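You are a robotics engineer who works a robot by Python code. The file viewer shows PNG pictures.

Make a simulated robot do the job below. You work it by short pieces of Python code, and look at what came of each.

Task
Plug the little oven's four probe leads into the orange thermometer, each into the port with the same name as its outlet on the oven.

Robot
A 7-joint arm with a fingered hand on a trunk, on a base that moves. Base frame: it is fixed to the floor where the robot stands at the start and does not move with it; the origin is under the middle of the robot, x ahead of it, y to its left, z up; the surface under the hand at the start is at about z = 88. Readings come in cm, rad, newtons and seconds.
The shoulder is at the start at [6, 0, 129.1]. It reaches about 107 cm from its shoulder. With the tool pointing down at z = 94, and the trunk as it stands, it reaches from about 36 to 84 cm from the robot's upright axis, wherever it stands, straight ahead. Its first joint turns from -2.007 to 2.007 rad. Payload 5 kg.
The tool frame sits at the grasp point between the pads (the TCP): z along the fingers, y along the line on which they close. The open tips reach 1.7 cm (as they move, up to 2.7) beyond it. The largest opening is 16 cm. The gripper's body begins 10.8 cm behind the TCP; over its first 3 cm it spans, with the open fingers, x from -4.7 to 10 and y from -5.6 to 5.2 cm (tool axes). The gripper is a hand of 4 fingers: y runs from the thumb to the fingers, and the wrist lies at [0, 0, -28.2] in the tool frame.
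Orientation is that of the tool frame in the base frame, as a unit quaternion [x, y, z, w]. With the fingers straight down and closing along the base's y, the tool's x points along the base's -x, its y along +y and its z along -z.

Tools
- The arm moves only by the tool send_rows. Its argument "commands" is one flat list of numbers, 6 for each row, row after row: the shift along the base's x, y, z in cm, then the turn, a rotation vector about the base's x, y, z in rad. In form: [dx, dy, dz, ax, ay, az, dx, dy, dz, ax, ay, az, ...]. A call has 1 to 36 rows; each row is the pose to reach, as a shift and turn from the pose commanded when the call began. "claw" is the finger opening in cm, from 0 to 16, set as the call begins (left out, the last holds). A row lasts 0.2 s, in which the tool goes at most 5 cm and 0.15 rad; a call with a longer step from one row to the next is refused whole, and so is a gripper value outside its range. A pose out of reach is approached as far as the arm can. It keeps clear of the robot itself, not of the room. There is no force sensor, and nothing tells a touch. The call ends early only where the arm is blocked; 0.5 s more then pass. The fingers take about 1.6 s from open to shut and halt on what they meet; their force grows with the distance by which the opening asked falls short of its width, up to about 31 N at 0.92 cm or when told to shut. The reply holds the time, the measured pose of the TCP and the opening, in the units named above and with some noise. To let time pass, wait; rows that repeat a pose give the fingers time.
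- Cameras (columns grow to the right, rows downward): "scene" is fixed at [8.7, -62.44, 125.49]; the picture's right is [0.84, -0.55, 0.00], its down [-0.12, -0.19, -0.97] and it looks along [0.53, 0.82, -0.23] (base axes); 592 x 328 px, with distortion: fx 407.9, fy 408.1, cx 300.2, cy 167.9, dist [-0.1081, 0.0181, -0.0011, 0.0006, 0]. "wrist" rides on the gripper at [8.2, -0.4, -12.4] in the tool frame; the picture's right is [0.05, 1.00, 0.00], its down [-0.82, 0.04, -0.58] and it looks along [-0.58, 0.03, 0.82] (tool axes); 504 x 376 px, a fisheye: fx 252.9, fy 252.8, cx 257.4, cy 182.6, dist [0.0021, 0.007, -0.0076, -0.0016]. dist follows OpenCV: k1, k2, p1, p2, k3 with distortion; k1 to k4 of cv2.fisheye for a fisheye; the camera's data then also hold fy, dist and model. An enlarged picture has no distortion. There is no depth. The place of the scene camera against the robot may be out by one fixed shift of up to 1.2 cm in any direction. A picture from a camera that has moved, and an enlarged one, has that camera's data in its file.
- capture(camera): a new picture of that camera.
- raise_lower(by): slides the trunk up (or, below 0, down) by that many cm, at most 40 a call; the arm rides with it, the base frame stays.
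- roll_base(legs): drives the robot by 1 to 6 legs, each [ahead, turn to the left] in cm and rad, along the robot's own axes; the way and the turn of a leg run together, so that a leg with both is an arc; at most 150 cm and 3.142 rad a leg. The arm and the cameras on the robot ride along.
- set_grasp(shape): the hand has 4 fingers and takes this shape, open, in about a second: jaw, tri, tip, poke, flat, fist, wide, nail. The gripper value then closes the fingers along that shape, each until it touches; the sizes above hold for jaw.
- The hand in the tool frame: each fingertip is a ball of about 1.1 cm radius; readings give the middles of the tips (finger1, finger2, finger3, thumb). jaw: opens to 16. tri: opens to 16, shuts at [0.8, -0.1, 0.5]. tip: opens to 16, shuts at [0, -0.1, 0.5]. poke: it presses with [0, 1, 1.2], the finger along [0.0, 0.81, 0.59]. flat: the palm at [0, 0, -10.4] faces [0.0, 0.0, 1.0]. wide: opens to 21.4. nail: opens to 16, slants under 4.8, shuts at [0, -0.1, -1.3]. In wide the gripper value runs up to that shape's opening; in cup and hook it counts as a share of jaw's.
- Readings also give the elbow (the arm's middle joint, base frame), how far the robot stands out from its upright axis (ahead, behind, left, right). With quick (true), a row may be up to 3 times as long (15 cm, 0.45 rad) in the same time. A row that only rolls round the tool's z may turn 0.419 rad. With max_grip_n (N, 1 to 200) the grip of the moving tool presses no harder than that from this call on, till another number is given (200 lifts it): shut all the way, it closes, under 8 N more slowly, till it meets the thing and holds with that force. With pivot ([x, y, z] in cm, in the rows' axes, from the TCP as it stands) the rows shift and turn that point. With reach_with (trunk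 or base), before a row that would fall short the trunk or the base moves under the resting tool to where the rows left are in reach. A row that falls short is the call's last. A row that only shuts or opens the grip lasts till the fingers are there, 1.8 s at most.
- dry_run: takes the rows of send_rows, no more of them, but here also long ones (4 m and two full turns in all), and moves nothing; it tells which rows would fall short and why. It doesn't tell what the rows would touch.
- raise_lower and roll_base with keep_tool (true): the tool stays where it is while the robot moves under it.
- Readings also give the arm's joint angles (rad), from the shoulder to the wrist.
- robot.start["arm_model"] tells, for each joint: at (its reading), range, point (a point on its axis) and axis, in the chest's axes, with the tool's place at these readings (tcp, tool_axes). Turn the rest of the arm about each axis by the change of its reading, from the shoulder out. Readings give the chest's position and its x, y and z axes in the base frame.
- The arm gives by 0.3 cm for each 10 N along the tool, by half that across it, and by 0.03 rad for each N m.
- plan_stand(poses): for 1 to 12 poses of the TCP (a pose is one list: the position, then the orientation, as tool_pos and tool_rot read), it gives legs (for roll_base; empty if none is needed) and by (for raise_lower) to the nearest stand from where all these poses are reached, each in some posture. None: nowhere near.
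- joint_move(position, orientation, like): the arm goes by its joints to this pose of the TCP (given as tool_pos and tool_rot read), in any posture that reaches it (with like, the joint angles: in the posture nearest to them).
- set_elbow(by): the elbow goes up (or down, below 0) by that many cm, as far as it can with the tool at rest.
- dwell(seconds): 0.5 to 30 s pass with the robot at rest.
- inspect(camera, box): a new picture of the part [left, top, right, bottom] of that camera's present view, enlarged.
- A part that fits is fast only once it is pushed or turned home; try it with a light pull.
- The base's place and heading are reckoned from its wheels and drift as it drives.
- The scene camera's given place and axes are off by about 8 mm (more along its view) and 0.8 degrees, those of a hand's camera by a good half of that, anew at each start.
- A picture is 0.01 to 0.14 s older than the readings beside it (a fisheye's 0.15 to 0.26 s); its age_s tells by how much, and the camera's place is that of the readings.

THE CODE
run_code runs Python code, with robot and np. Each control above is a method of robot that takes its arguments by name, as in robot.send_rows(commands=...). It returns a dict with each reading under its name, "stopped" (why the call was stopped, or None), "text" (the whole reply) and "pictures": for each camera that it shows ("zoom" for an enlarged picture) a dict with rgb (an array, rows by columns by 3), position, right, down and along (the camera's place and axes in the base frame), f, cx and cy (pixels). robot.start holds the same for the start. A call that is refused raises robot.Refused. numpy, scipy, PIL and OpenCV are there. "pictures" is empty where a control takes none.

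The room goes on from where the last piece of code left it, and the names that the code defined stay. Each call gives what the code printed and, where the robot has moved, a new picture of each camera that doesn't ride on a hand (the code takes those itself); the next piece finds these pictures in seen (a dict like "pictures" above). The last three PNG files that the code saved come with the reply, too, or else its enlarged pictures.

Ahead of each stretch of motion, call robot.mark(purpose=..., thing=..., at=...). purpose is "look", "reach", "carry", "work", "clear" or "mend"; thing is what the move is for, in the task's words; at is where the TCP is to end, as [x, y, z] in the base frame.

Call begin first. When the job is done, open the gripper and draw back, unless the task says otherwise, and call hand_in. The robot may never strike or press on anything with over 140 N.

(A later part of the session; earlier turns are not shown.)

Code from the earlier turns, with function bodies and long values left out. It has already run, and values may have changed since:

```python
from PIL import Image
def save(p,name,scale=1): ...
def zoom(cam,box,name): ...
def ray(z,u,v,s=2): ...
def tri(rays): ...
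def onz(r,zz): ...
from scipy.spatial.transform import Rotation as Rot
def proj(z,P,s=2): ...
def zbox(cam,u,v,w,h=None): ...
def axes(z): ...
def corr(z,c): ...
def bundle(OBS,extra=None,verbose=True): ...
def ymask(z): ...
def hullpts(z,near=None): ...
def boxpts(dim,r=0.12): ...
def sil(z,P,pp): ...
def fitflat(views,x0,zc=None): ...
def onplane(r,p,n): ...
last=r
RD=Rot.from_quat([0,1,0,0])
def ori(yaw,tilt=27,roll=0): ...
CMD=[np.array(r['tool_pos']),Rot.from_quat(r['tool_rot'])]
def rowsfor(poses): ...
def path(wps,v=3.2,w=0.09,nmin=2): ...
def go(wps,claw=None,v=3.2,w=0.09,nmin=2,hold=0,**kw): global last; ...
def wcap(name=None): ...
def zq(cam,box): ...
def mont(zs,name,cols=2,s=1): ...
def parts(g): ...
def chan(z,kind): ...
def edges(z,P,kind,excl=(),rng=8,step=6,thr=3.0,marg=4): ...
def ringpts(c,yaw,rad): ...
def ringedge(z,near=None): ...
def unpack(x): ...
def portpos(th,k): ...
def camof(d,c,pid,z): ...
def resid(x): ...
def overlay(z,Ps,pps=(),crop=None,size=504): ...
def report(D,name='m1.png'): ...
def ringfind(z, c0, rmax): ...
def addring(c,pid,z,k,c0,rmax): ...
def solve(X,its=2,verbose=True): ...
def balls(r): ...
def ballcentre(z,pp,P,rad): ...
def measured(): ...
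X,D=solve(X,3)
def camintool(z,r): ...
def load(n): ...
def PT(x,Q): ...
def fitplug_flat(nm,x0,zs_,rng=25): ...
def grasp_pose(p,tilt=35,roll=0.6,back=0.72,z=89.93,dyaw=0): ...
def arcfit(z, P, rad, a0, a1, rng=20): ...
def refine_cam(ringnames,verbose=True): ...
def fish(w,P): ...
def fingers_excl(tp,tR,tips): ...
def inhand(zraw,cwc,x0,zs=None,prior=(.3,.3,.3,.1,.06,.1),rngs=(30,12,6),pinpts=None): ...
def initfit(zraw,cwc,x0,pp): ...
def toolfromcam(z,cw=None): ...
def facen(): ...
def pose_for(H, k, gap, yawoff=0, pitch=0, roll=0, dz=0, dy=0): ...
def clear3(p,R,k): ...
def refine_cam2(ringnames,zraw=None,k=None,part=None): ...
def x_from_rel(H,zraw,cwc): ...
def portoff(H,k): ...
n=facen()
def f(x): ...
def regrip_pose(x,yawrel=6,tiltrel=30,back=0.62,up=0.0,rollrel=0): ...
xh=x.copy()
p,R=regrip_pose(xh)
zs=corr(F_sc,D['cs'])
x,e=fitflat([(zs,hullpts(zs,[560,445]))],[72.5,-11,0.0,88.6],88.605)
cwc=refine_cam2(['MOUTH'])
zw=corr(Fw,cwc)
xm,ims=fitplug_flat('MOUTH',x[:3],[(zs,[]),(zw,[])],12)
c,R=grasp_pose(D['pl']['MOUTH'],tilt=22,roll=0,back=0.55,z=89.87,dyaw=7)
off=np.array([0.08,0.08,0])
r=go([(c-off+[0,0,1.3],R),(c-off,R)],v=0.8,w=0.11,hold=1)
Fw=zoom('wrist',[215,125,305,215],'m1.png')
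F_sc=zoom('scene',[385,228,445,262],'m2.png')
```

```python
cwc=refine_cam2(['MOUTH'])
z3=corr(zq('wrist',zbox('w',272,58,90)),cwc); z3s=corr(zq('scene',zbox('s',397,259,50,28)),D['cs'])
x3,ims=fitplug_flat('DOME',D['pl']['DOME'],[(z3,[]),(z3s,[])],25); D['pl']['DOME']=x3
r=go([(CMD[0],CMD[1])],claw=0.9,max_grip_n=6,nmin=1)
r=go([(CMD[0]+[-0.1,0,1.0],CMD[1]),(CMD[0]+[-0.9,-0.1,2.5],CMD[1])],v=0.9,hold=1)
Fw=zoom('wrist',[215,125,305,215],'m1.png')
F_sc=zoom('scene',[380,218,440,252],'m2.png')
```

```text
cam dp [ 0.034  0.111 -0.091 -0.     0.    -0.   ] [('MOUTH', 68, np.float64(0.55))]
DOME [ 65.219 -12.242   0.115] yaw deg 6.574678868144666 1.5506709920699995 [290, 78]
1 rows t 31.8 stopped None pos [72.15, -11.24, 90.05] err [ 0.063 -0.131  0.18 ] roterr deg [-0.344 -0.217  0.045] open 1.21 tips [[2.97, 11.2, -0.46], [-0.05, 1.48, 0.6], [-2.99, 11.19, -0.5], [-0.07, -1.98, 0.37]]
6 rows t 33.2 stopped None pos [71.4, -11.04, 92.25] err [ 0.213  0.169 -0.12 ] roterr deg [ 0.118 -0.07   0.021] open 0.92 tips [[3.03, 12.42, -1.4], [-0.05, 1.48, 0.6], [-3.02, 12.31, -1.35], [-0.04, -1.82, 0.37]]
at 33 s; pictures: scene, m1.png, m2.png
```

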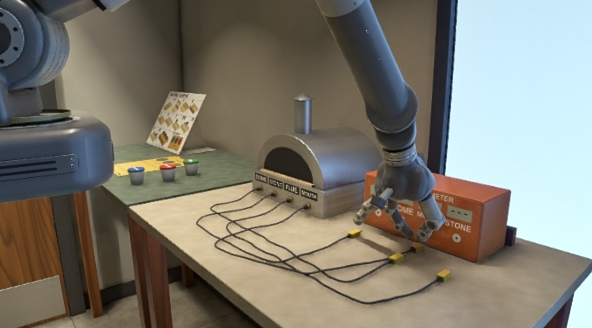

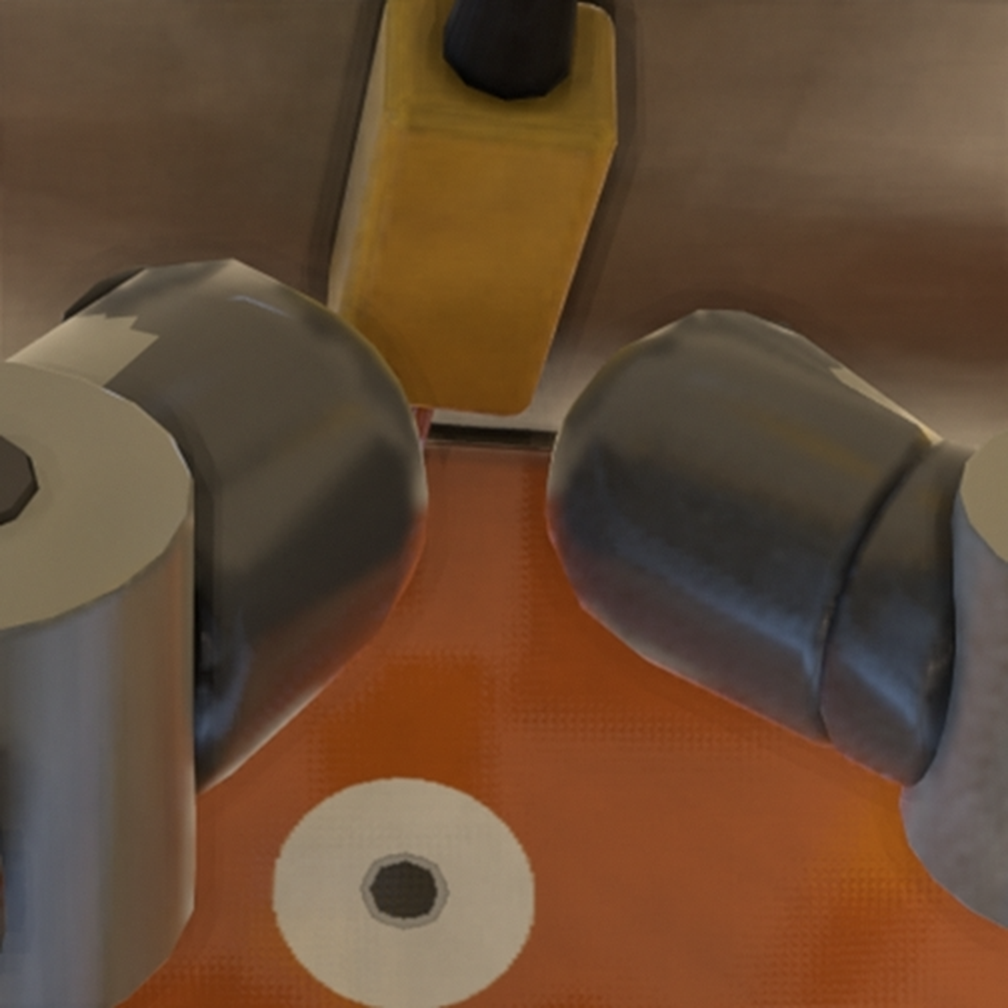

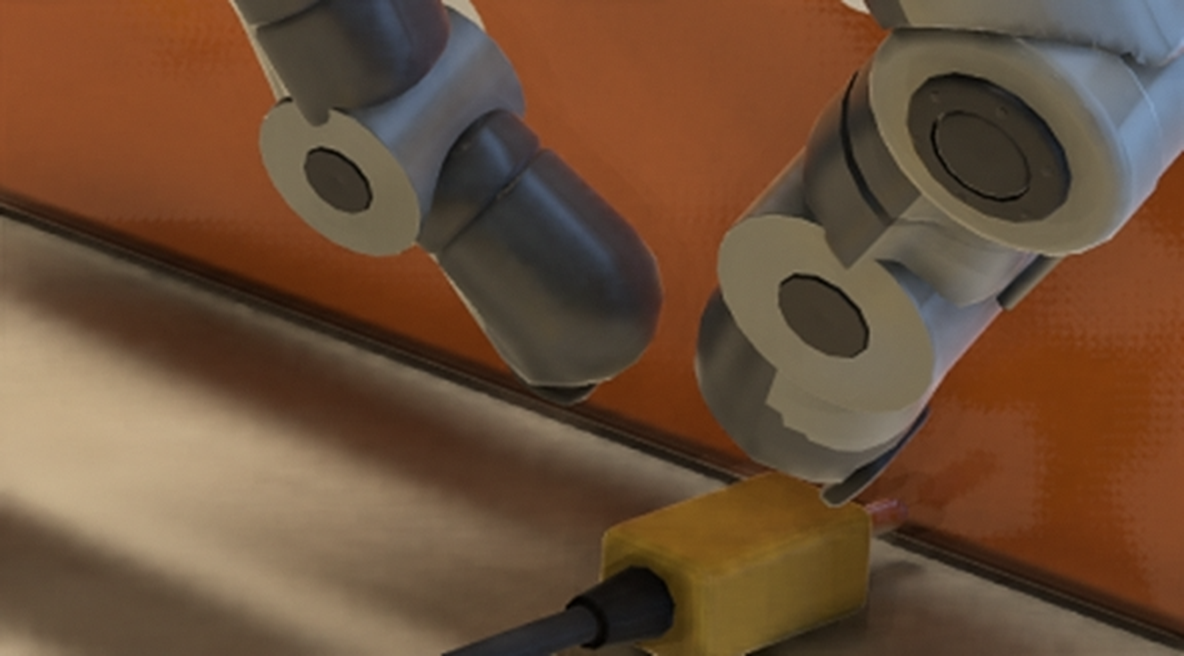

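```python
cwc=refine_cam2(['MOUTH'])
zw=corr(zq('wrist',[215,105,305,195]),cwc); tp,tR=toolfromcam(zw); ex=fingers_excl(tp,tR,last['fingertips'])
zs=corr(zq('scene',zbox('s',418,247,50,28)),D['cs'])
xm,ims=fitplug_flat('MOUTH',D['pl']['MOUTH'],[(zw,ex),(zs,ex[1:])],25); D['pl']['MOUTH']=xm
zs2=corr(zq('scene',zbox('s',354,234,50,28)),D['cs'])
xs,ims2=fitplug_flat('STONE',[66.6,2.25,0.144],[(zs2,[])],20); D['pl']['STONE']=xs
mont(ims+ims2,'m1.png',3)
def ballgap(P,pl,rad=1.1):
    q=Rot.from_euler('z',pl[2]).inv().apply(P-np.array([pl[0],pl[1],88.6])); return np.linalg.norm(np.maximum(np.abs(q)-[1.475,.735,.625],0))-rad
for th,ro in [(35,0.5),(40,1.0),(45,1.8)]:
  for dy in (0,-0.5,-0.8):
    c,R=grasp_pose(xm,tilt=th,roll=ro,back=1.0,z=0,dyaw=2.5); a=np.radians(th)
    c[2]=87.97+1.88*np.cos(a)+0.55*np.sin(a)+2.5*np.sin(np.radians(ro)); c[1]+=dy
    f1=c+R.apply([3,12.45,-1.5]); print(th,dy,c,'f1',f1,'gap',ballgap(f1,xs).round(2),'thumb',(c+R.apply([0,-1.9,.38]))[2].round(2),'f2',(c+R.apply([0,1.55,.62]))[2].round(2),'f3 clear',((portpos(D['th'],'MOUTH')-c-R.apply([-3,10.8,-.2]))@n-1.1).round(2))
```

```text
cam dp [ 0.026 -0.233  0.088  0.001  0.     0.   ] [('MOUTH', 68, np.float64(0.37))]
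MOUTH [ 72.724 -11.131   0.022] yaw deg 1.2334411854168608 1.5855397203807784 [139, 105]
STONE [66.575  2.239  0.173] yaw deg 9.929605957253754 1.6326151947543084 [106]
35 0 [ 71.394 -11.028  89.847] f1 [67.273  1.183 89.464] gap -0.61 thumb 89.52 f2 89.35 f3 clear 0.49
35 -0.5 [ 71.394 -11.528  89.847] f1 [67.273  0.683 89.464] gap -0.15 thumb 89.52 f2 89.35 f3 clear 0.55
35 -0.8 [ 71.394 -11.828  89.847] f1 [67.273  0.383 89.464] gap 0.14 thumb 89.52 f2 89.35 f3 clear 0.58
40 0 [ 71.356 -11.034  89.807] f1 [67.289  1.189 89.245] gap -0.68 thumb 89.48 f2 89.36 f3 clear 0.71
40 -0.5 [ 71.356 -11.534  89.807] f1 [67.289  0.689 89.245] gap -0.18 thumb 89.48 f2 89.36 f3 clear 0.76
40 -0.8 [ 71.356 -11.834  89.807] f1 [67.289  0.389 89.245] gap 0.11 thumb 89.48 f2 89.36 f3 clear 0.8
45 0 [ 71.32  -11.041  89.767] f1 [67.333  1.202 89.098] gap -0.68 thumb 89.44 f2 89.38 f3 clear 0.93
45 -0.5 [ 71.32  -11.541  89.767] f1 [67.333  0.702 89.098] gap -0.19 thumb 89.44 f2 89.38 f3 clear 0.99
45 -0.8 [ 71.32  -11.841  89.767] f1 [67.333  0.402 89.098] gap 0.11 thumb 89.44 f2 89.38 f3 clear 1.02
at 33 s; pictures: m1.png
```

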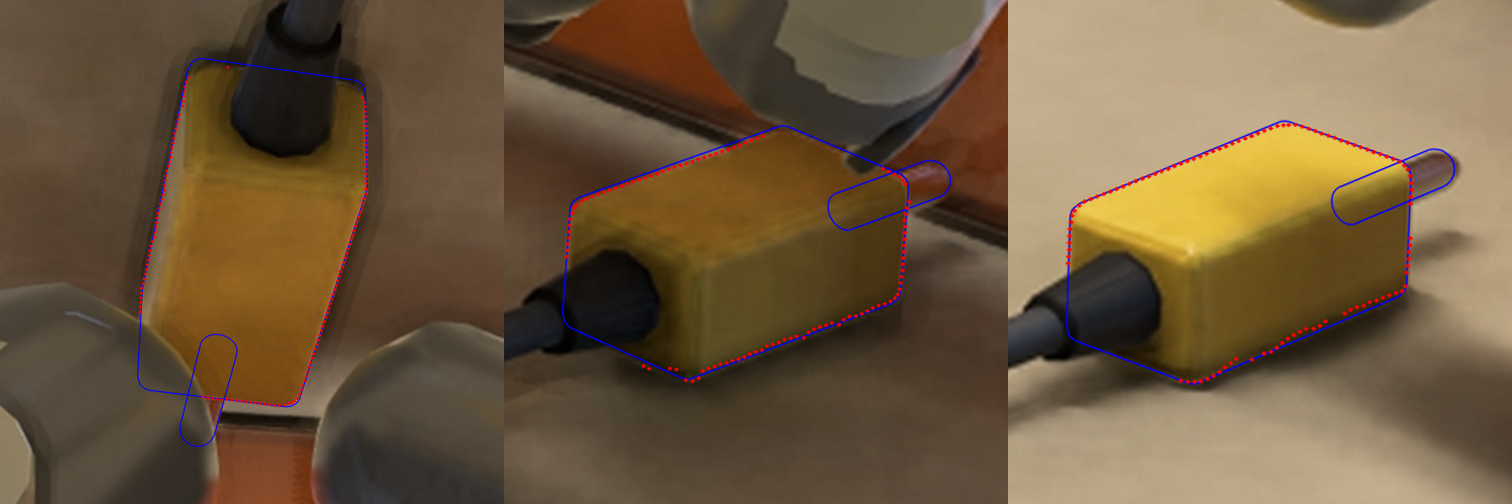

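```python
def low_pose(pl,th=42,ro=1.3,back=0.9,dyaw=2.6,press=0.12):
    c,R=grasp_pose(pl,tilt=th,roll=ro,back=back,z=0,dyaw=dyaw); a=np.radians(th)
    c[2]=87.97+1.88*np.cos(a)+0.55*np.sin(a)+2.5*np.sin(np.radians(ro))-press
    return c,R
c,R=low_pose(D['pl']['MOUTH']); print(c)
off=np.array([0.1,0.0,0])
robot.mark(purpose='mend',thing='MOUTH probe plug',at=[float(v) for v in c])
r=go([(c-off+[0,-0.7,1.5],R),(c-off+[0,-0.65,0.55],R),(c-off+[0,0,0.1],R),(c-off,R)],claw=3.4,v=0.6,w=0.09,hold=1)
Fw=zoom('wrist',[215,125,305,215],'m1.png')
F_sc=zoom('scene',[385,228,445,262],'m2.png')
w=wcap('w.png')
```

```text
[ 71.441 -11.035  89.672]
11 rows t 35.9 stopped None pos [71.35, -10.8, 89.96] err [0.009 0.235 0.288] roterr deg [ 1.473  0.131 -0.188] open 3.46 tips [[3.03, 12.42, -1.4], [0.07, 2.68, 0.61], [-2.96, 12.49, -1.51], [0.03, -3.01, 0.39]]
at 36 s; pictures: scene, m1.png, m2.png, w.png
```

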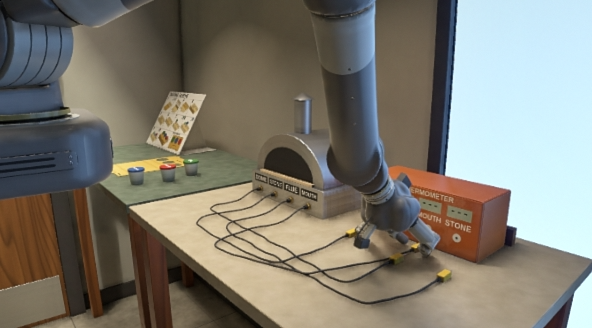

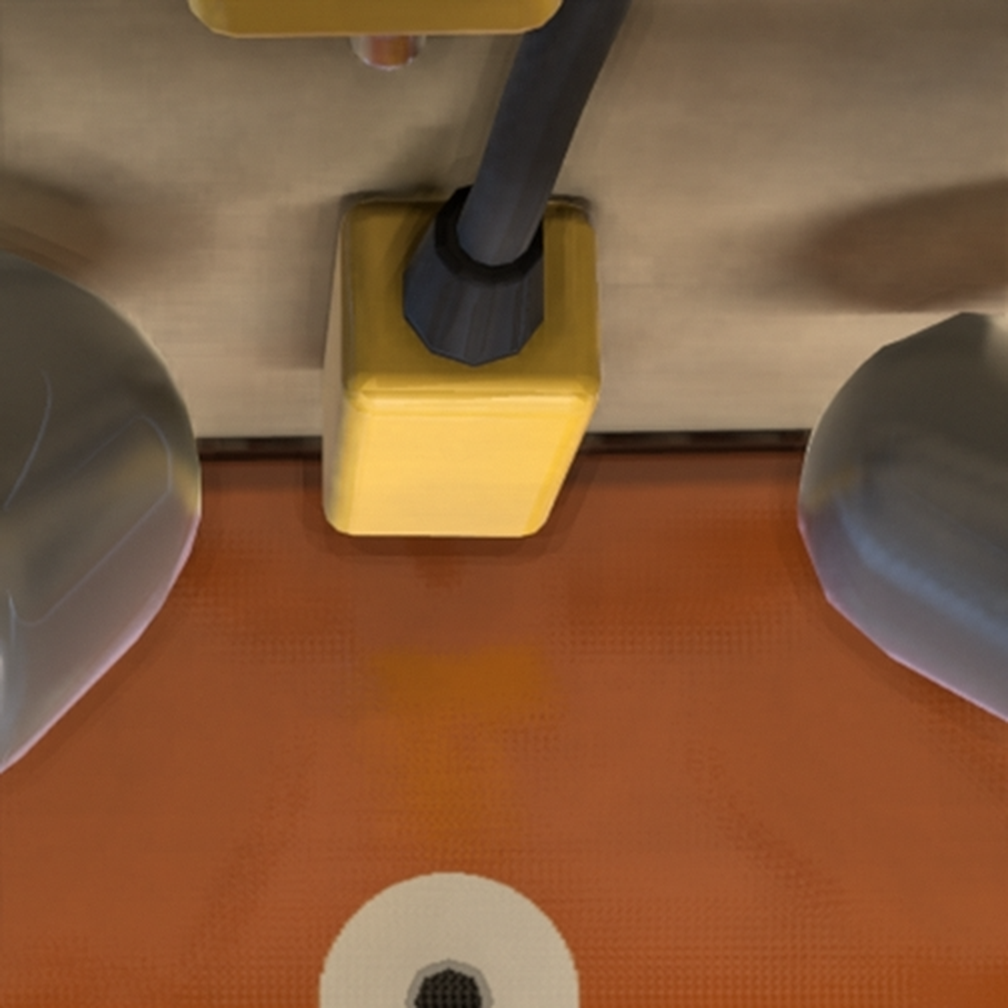

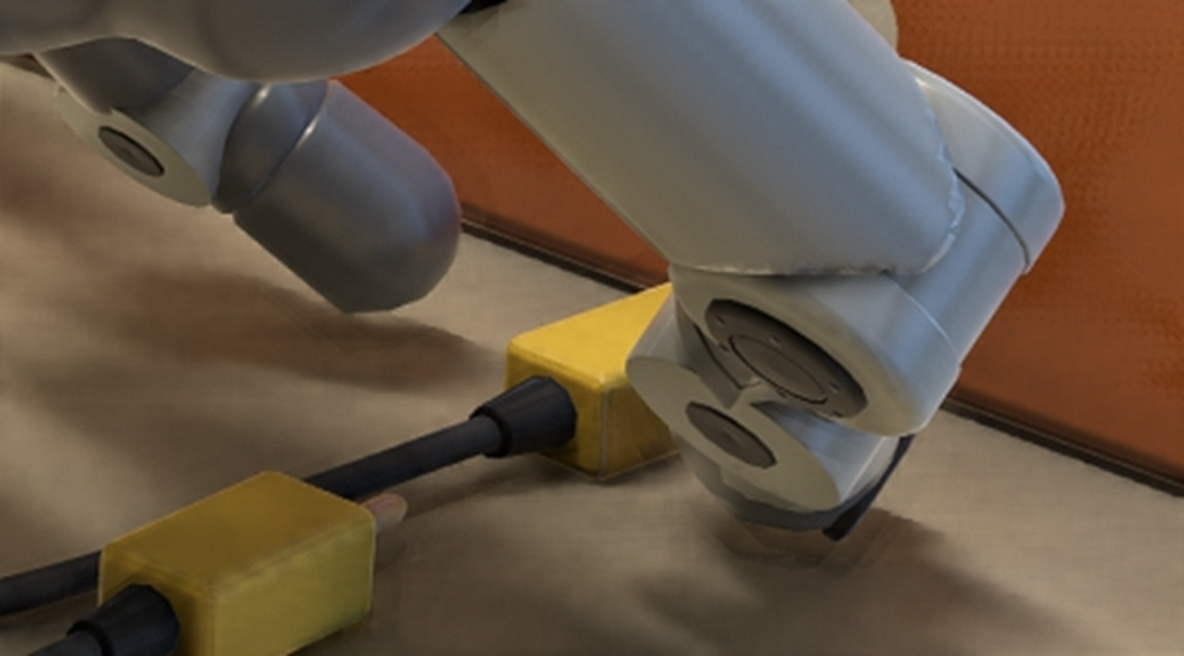

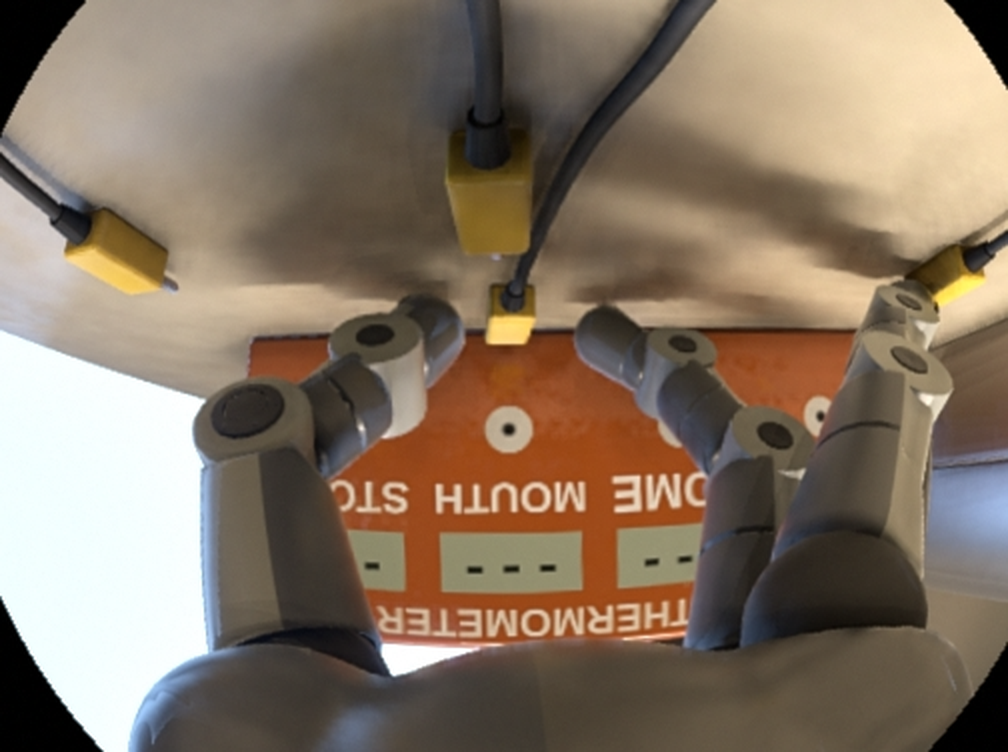

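```python
z=zoom('scene',[335,220,379,245],'m1.png')
z=zoom('wrist',[415,105,500,190],'m2.png')
cwc=refine_cam2(['MOUTH']); tp,tR=toolfromcam(corr(Fw,cwc)); print(tp,np.degrees((tR*RD.inv()).as_euler('ZXY')),[tp+tR.apply(q) for q in last['fingertips']])
```

```text
cam dp [-0.056 -0.068  0.081  0.    -0.     0.   ] [('MOUTH', 65, np.float64(0.42))]
[ 71.46  -10.96   89.938] [  3.678   2.773 -41.744] [array([67.475,  1.262, 89.568]), array([71.64 , -8.241, 89.567]), array([71.87 ,  1.418, 93.636]), array([ 71.889, -13.93 ,  89.482])]
at 36 s; pictures: m1.png, m2.png
```

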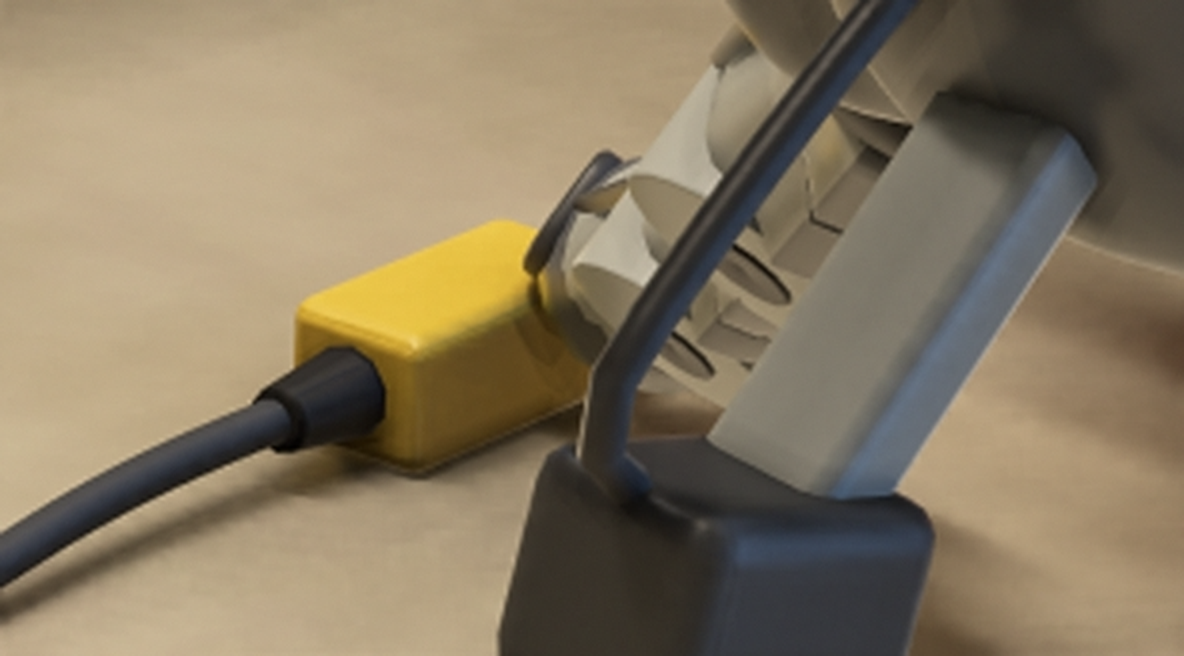

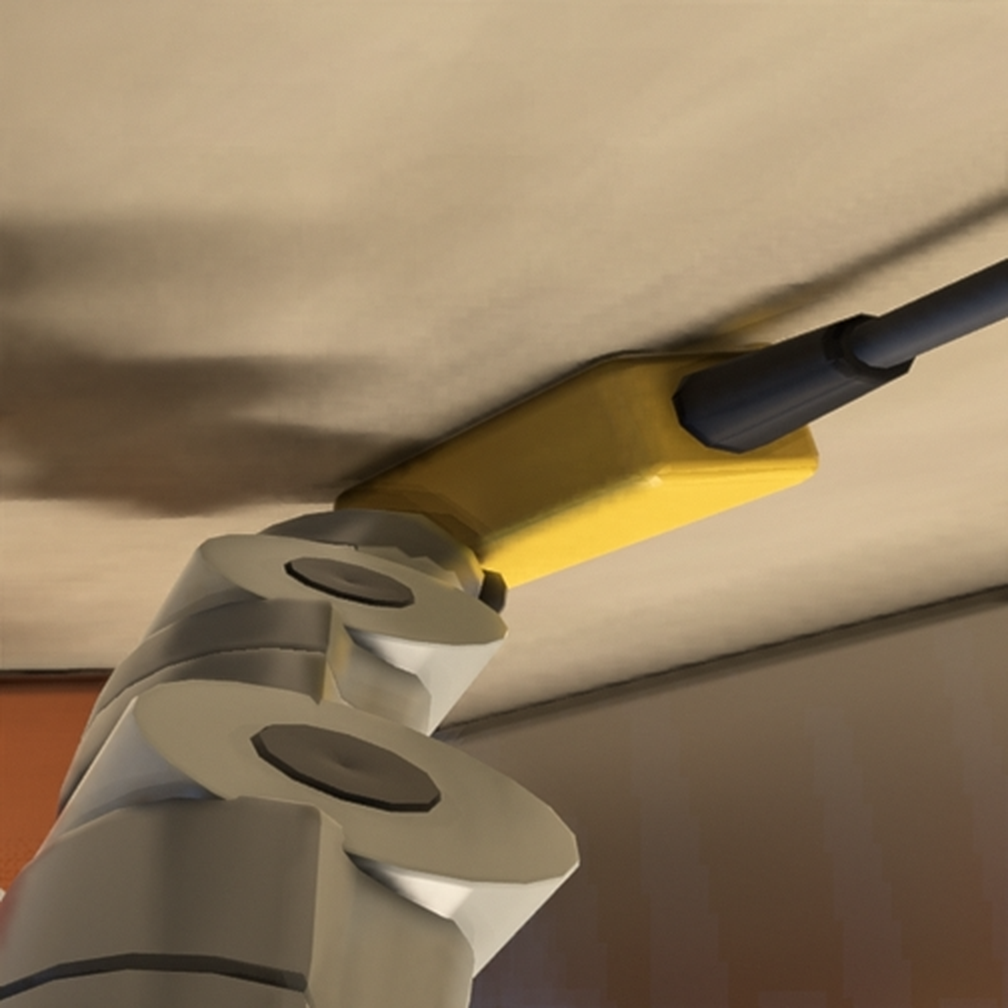

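```python
c0=CMD[0].copy(); R=CMD[1]
r=go([(c0+[0,-0.25,0.55],R),(c0+[0,-0.75,0.5],R),(c0+[0,-0.75,0.12],R),(c0+[0,-0.2,0.1],R),(c0+[0,-0.2,0.0],R)],v=0.5,hold=1)
Fw=zoom('wrist',[215,125,305,215],'m1.png')
F_sc=zoom('scene',[385,228,445,262],'m2.png')
z=zoom('scene',[335,220,379,245],'m3.png')
cwc=refine_cam2(['MOUTH']); tp,tR=toolfromcam(corr(Fw,cwc)); print(tp,np.degrees((tR*RD.inv()).as_euler('ZXY')),[tp+tR.apply(q) for q in last['fingertips']])
```

```text
8 rows t 38.0 stopped None pos [71.4, -11.23, 89.95] err [0.059 0.005 0.278] roterr deg [-0.535 -0.404 -0.357] open 3.46 tips [[3.01, 12.47, -1.46], [0.07, 2.68, 0.61], [-2.96, 12.49, -1.51], [-0.06, -3.08, 0.36]]
cam dp [-0.105 -0.039  0.062  0.    -0.     0.   ] [('MOUTH', 66, np.float64(0.43))]
[ 71.463 -11.355  89.849] [  3.613   0.815 -42.356] [array([67.475,  0.9  , 89.078]), array([71.652, -8.651, 89.39 ]), array([71.846,  1.138, 93.137]), array([ 71.943, -14.408,  89.58 ])]
at 38 s; pictures: scene, m1.png, m2.png, m3.png
```

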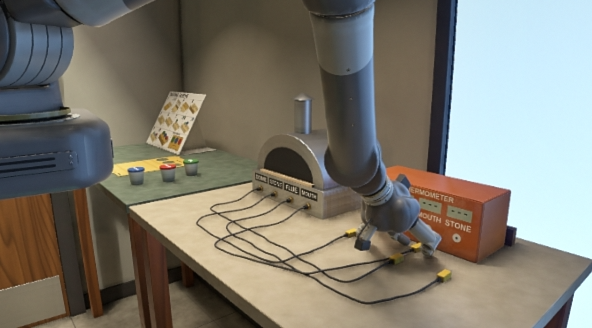

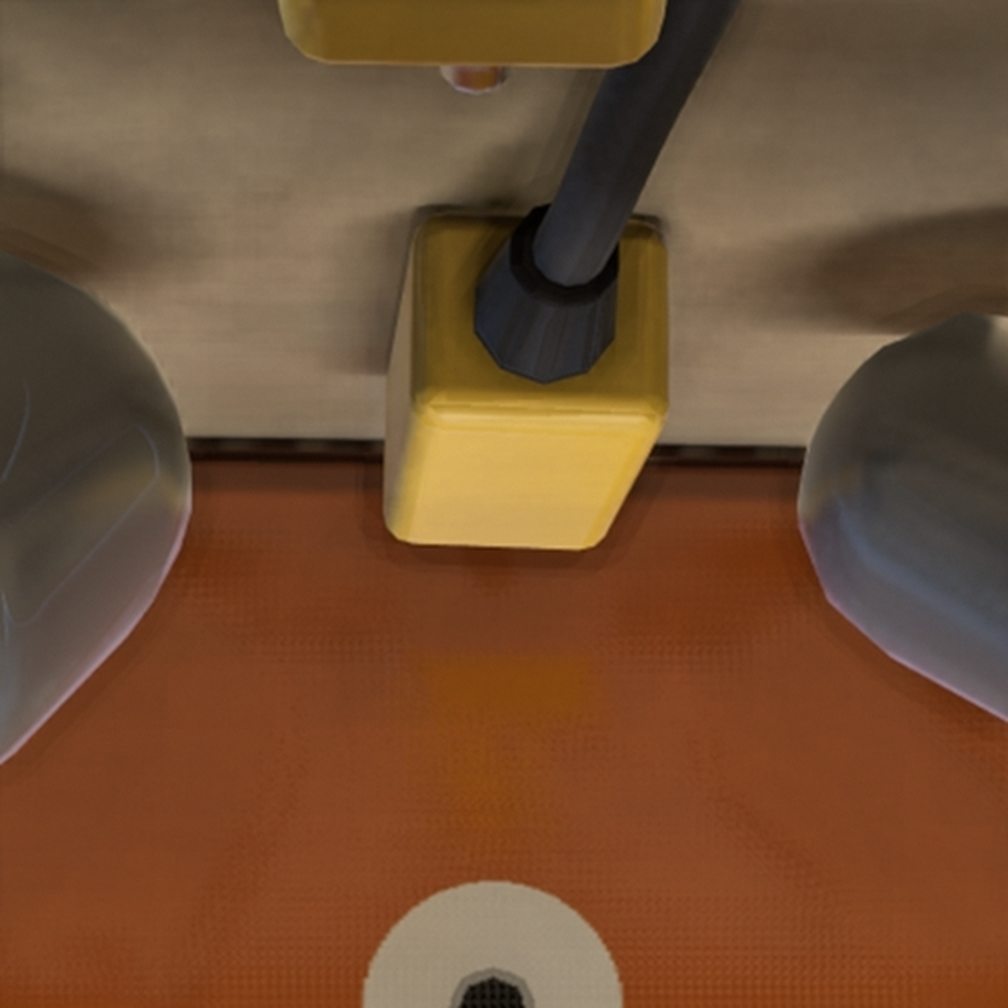

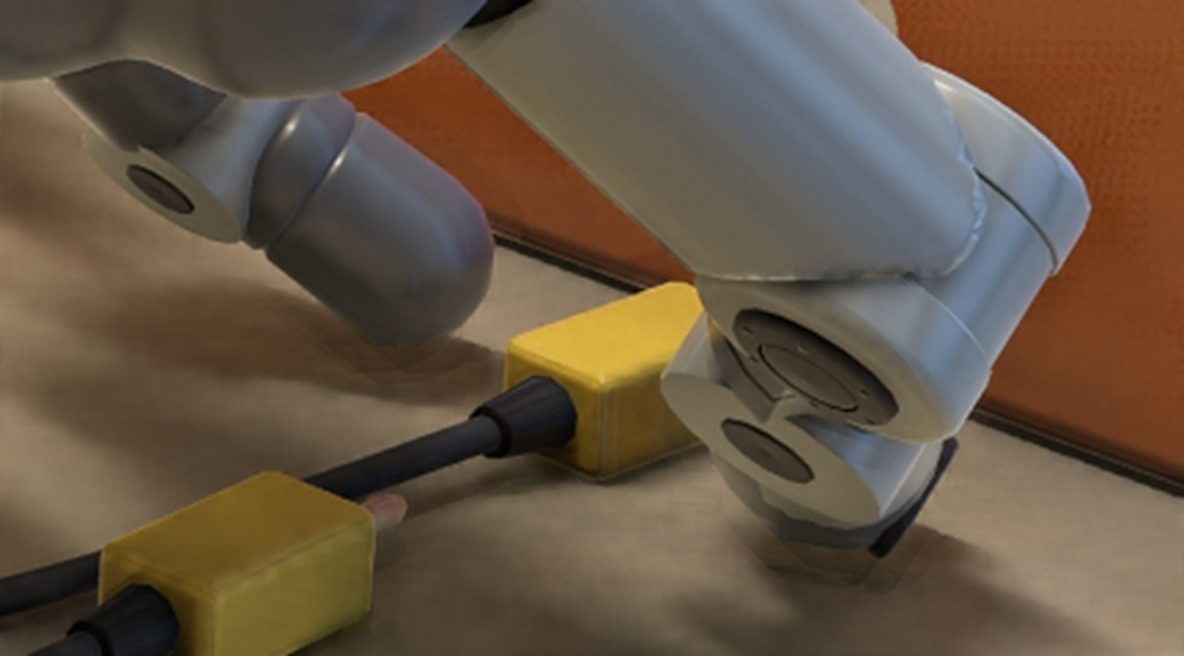

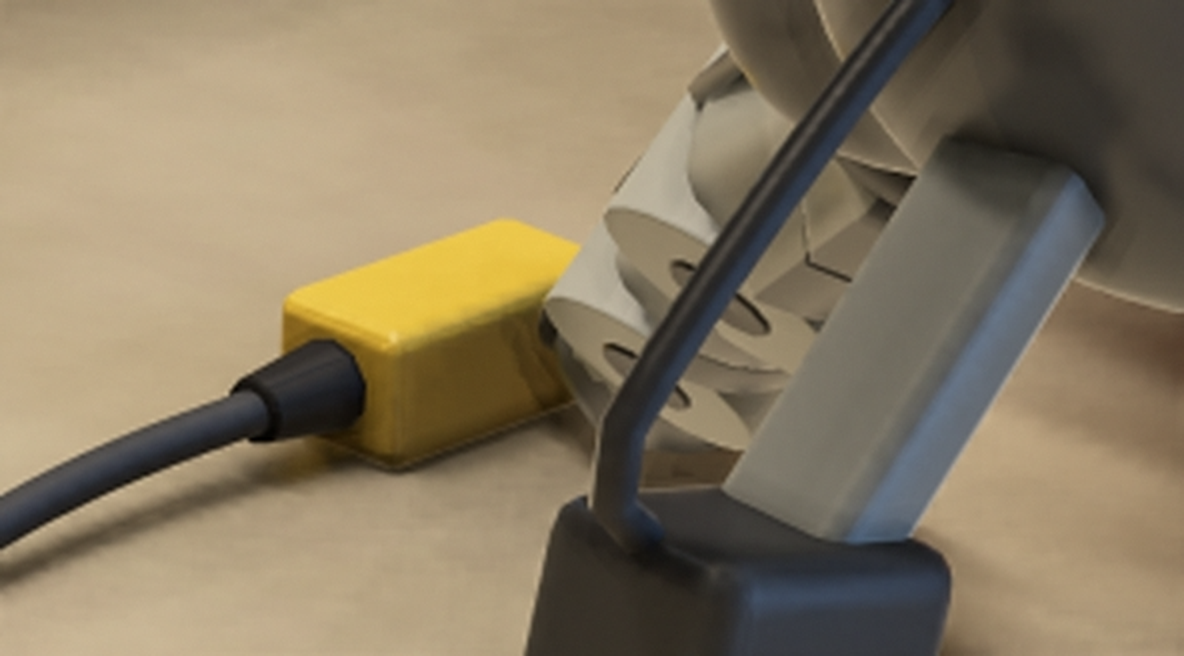

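```python
R=CMD[1]
r=go([(CMD[0]+[0,0.22,0.05],R)],claw=1.0,max_grip_n=4,nmin=1,hold=3)
Fw0=zoom('wrist',[215,125,305,215],'m3.png')
print(r['text'])
```

```text
4 rows t 39.3 stopped None pos [71.5, -10.77, 89.97] err [0.159 0.245 0.248] roterr deg [ 0.399 -0.267 -0.241] open 1.39 tips [[3.03, 11.68, -0.94], [0.04, 1.37, 0.65], [-2.97, 11.49, -0.59], [0.03, -2.1, 0.29]]
time_s: 39.3
tool_pos: [71.5, -10.77, 89.97]
tool_rot: [-0.024, 0.932, 0.025, 0.36]
opening: 1.39
shape: tip
fingertips: [[3.03, 11.68, -0.94], [0.04, 1.37, 0.65], [-2.97, 11.49, -0.59], [0.03, -2.1, 0.29]]
joint angles: [0.81, 1.133, 0.63, 1.904, 0.302, -0.464, -2.379]
elbow: [32.85, -24.97, 142.62]
joints allow a turn about the tool's z of: [3.142, -3.491]
trunk travel left (down, up): [-90.0, 9.0]
robot x, y, heading: [0.02, 0.13, -0.002]
stands out: [74.3, 30.2, 34.5, 34.5]
chest position: [-0.15, -0.04, 129.32]
chest axes: [[1.0, 0.0003, 0.0004], [-0.0003, 1.0, 0.0001], [-0.0004, -0.0001, 1.0]]
at 39 s; pictures: scene, m3.png
```

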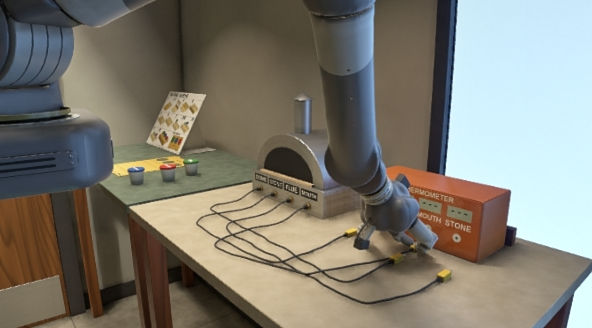

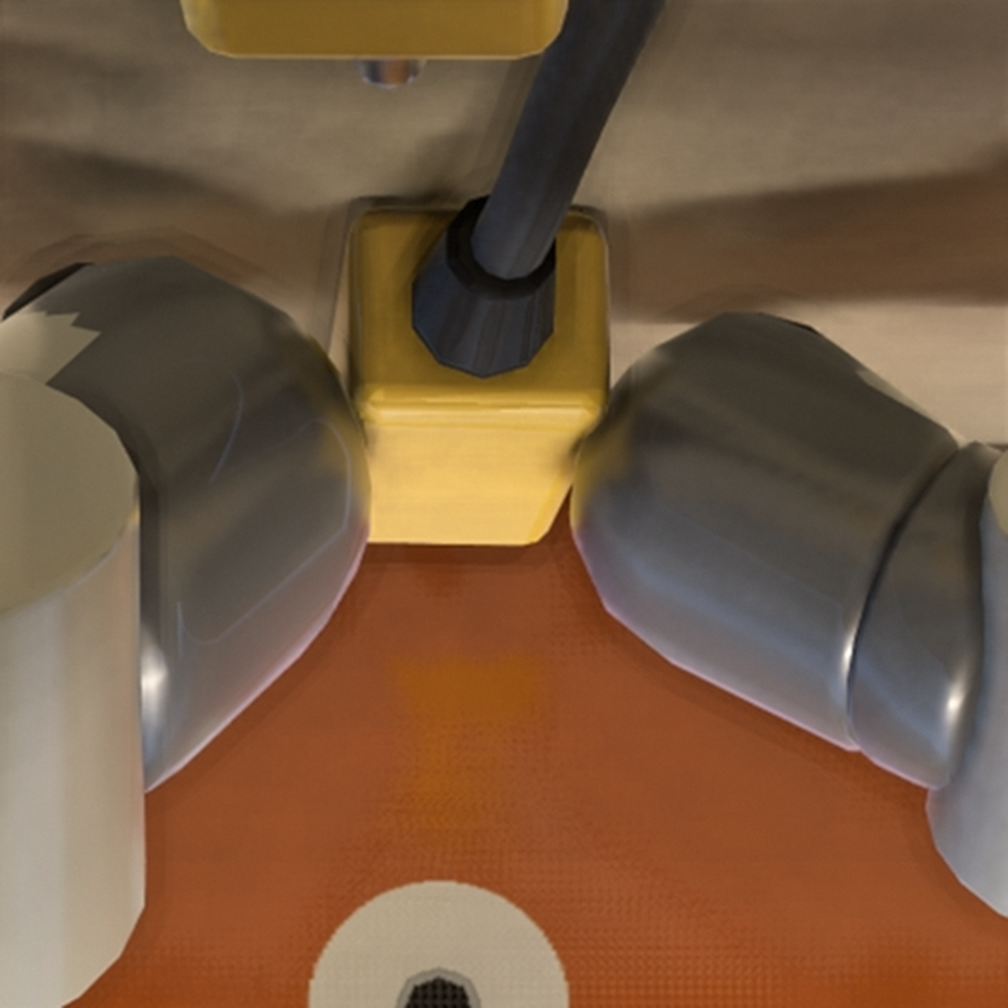

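```python
r=go([(CMD[0]+[0,0,2.6],CMD[1])],v=0.8,hold=1)
Fw=zoom('wrist',[215,125,305,215],'m1.png')
F_sc=zoom('scene',[380,218,440,252],'m2.png')
```

```text
7 rows t 40.9 stopped None pos [71.4, -10.8, 92.14] err [ 0.059  0.215 -0.182] roterr deg [ 0.094 -0.024 -0.107] open 1.14 tips [[3.06, 11.05, -0.41], [0.04, 1.37, 0.65], [-2.99, 11.37, -0.54], [0.04, -1.98, 0.41]]
at 41 s; pictures: scene, m1.png, m2.png
```

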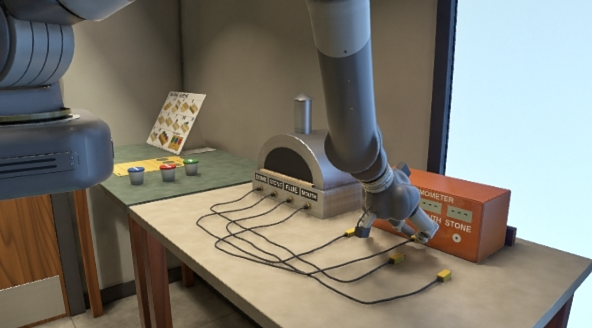

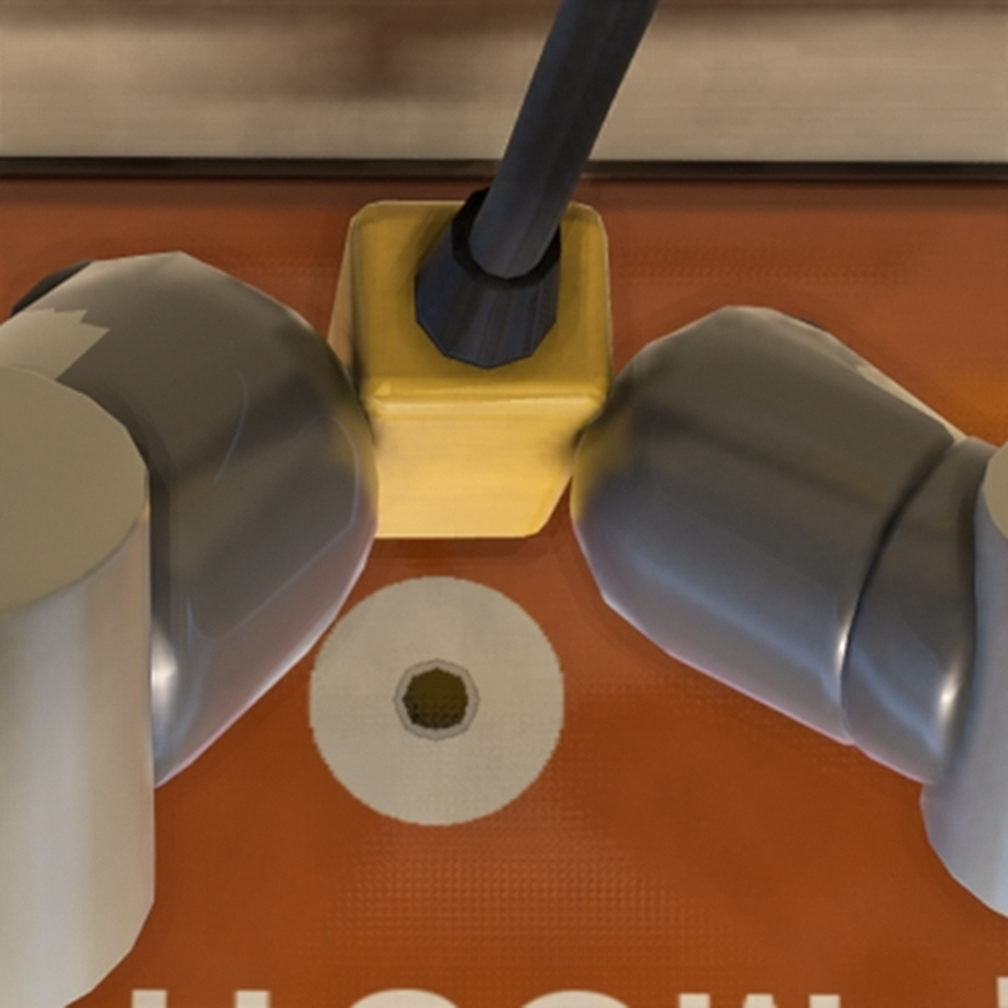

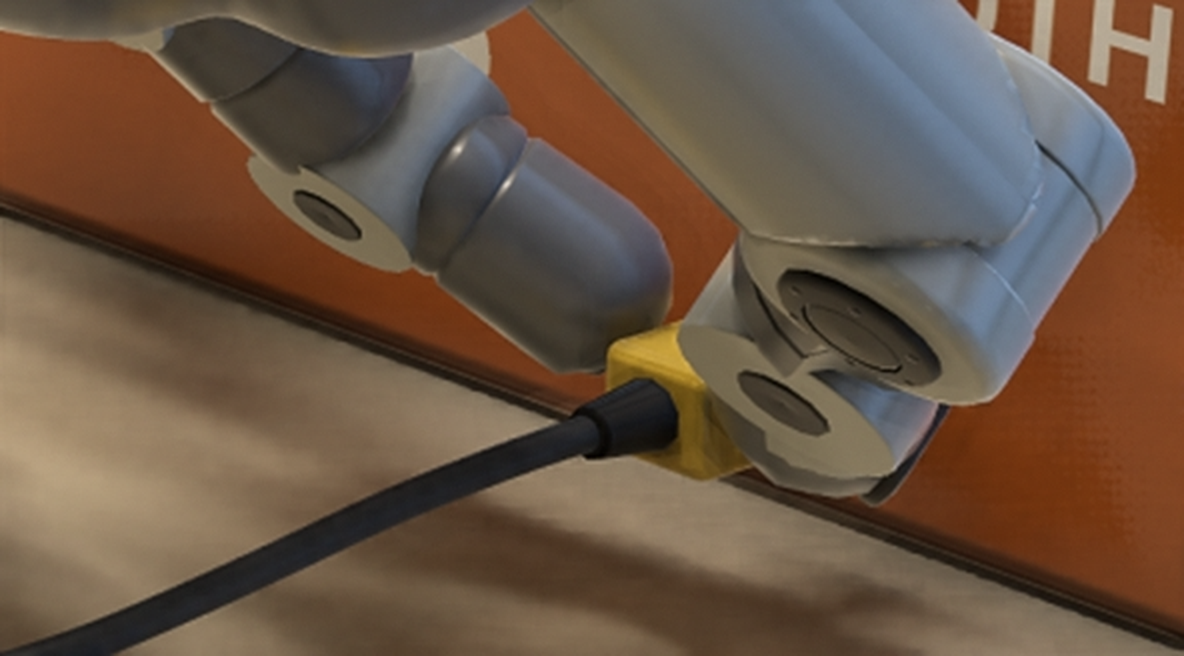

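```python
cwc=refine_cam2(['MOUTH'])
tp,tR=toolfromcam(corr(Fw,cwc))
x0=initfit(Fw,cwc,np.array([72.75,-11.1,90.8,0.02,0,0.0]),[(375,202),(440,201),(585,204),(606,235),(611,380),(545,525),(525,537),(385,537),(352,220),(335,310)])
H=inhand(Fw,cwc,x0,corr(F_sc,D['cs']),rngs=(10,6),prior=(.3,.3,.3,.1,.02,.1))
Image.fromarray(H['ims'][0]).save('m1.png');Image.fromarray(H['ims'][1]).save('m2.png')
def ballsrel(H):
    out=[H['rel'][1].inv().apply(np.array(last['fingertips'][i])-H['rel'][0]) for i in (3,1)]; print('thumb, finger in plug frame',*out); return out
ballsrel(H)
def pose_plug(H,c,yaw,pitch=0,roll=0):
    Rp=Rot.from_euler('ZYX',[yaw,pitch,roll],degrees=True); tR=Rp*H['rel'][1].inv()
    return np.array(c)-tR.apply(H['rel'][0]),tR
s3=D['pl']['DOME']
p,R=pose_plug(H,[s3[0]+0.25,s3[1]+0.03,89.85+0.5],np.degrees(s3[2]),0,2.5); print(p,np.degrees((R*RD.inv()).as_euler('ZXY')),p+R.apply(last['fingertips'][0])-[0,0,1.25])
```

```text
cam dp [ 0.023 -0.117  0.155  0.001  0.    -0.   ] [('MOUTH', 65, np.float64(0.43))]
plug [ 72.812 -11.075  90.761] yaw,pitch,roll [-0.467  0.379 -2.236] res 0.4 53 tip [ 75.677 -11.099  90.742]
tool by vision [ 71.457 -10.921  92.066] vs cmd [ 0.116  0.095 -0.256] [ 0.085 -0.152 -0.167]
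in tool [-0.123 -0.272  1.864] [-174.392  -42.302  172.632] tip in tool [-2.232 -0.479  3.792]
thumb, finger in plug frame [-0.975 -1.84   0.849] [-1.056  1.518  0.882]
[ 64.109 -12.333  91.653] [ 10.743   6.071 -42.88 ] [59.548 -1.822 89.8  ]
at 41 s; pictures: m1.png, m2.png
```

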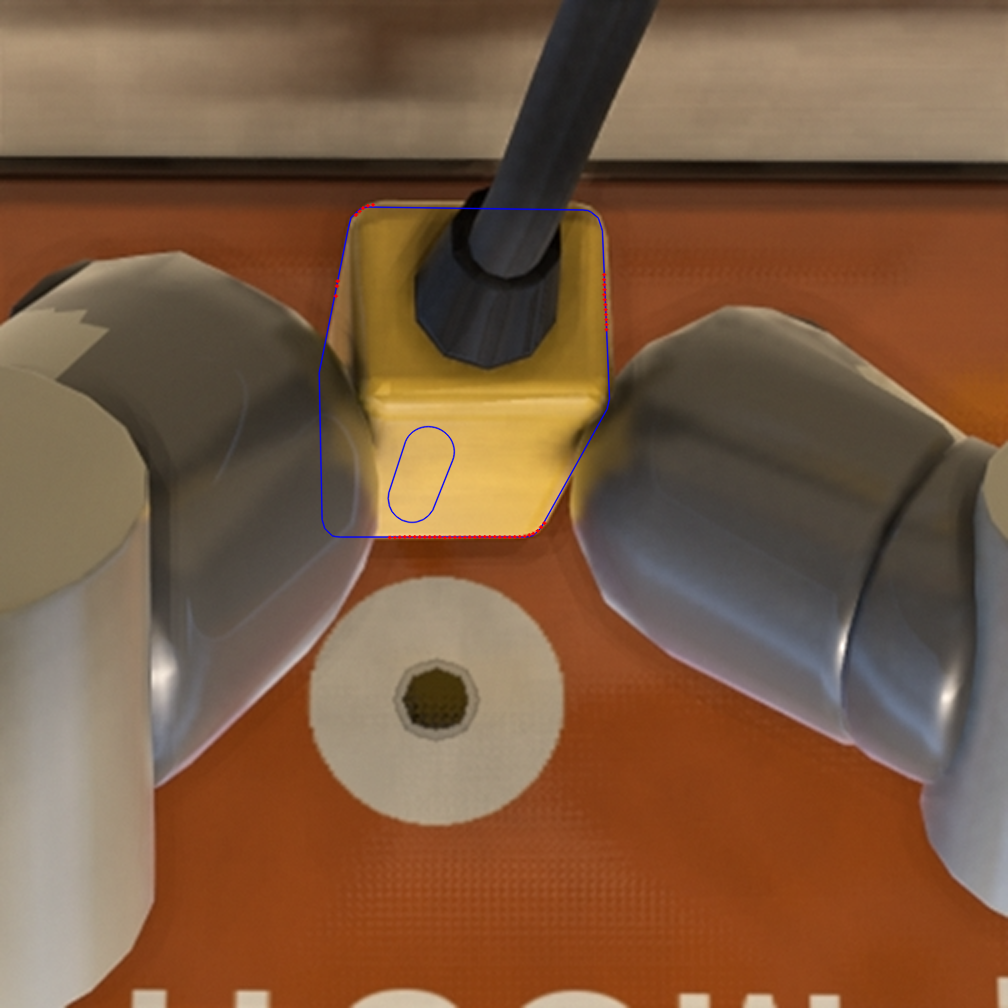

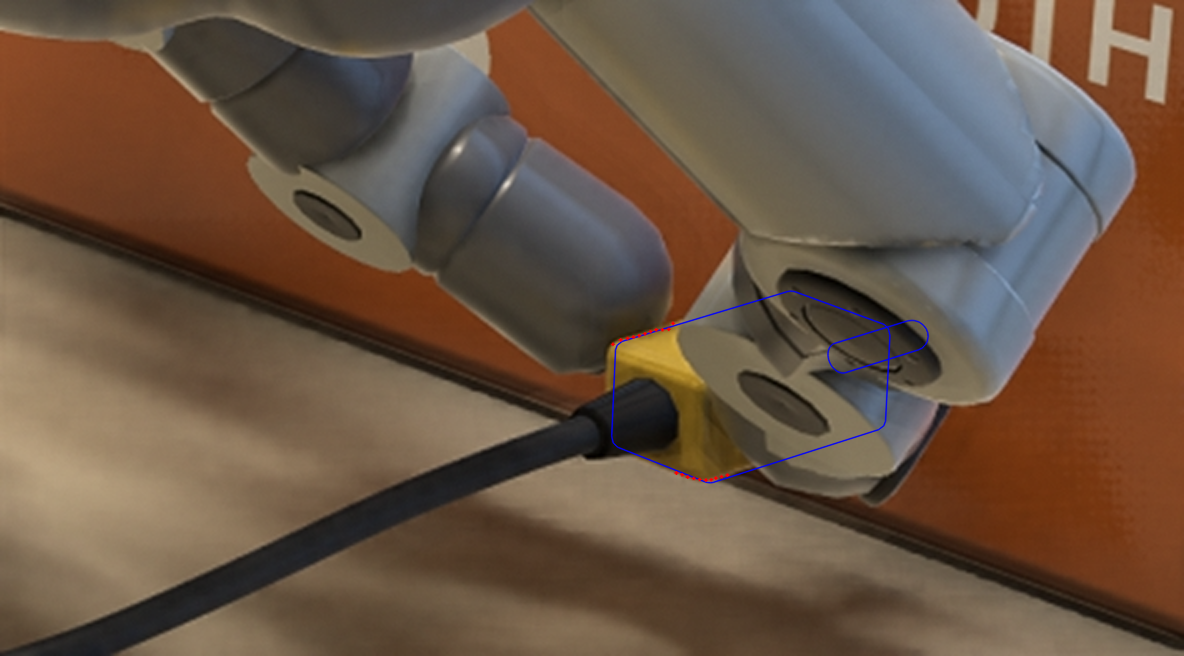

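```python
p,R=pose_plug(H,[s3[0]+0.2,s3[1]+0.03,89.85+0.55],np.degrees(s3[2]),0,0.6); print(p)
off=np.array([0.1,0.05,-0.05])
robot.mark(purpose='mend',thing='MOUTH probe plug',at=[float(v) for v in p])
r=go([(p-off+[2.0,0.2,0.8],R),(p-off,R)],v=1.4,hold=1)
Fw=zoom('wrist',[210,105,310,205],'m1.png')
F_sc=zoom('scene',[365,232,425,266],'m2.png')
w=wcap('w.png')
```

```text
[ 64.054 -12.29   91.701]
9 rows t 43.0 stopped None pos [64.16, -12.08, 91.69] err [ 0.206  0.26  -0.061] roterr deg [ 0.071 -0.196 -0.084] open 1.13 tips [[3.06, 11.05, -0.41], [0.04, 1.37, 0.65], [-3.02, 11.23, -0.4], [0.04, -1.98, 0.41]]
at 43 s; pictures: scene, m1.png, m2.png, w.png
```

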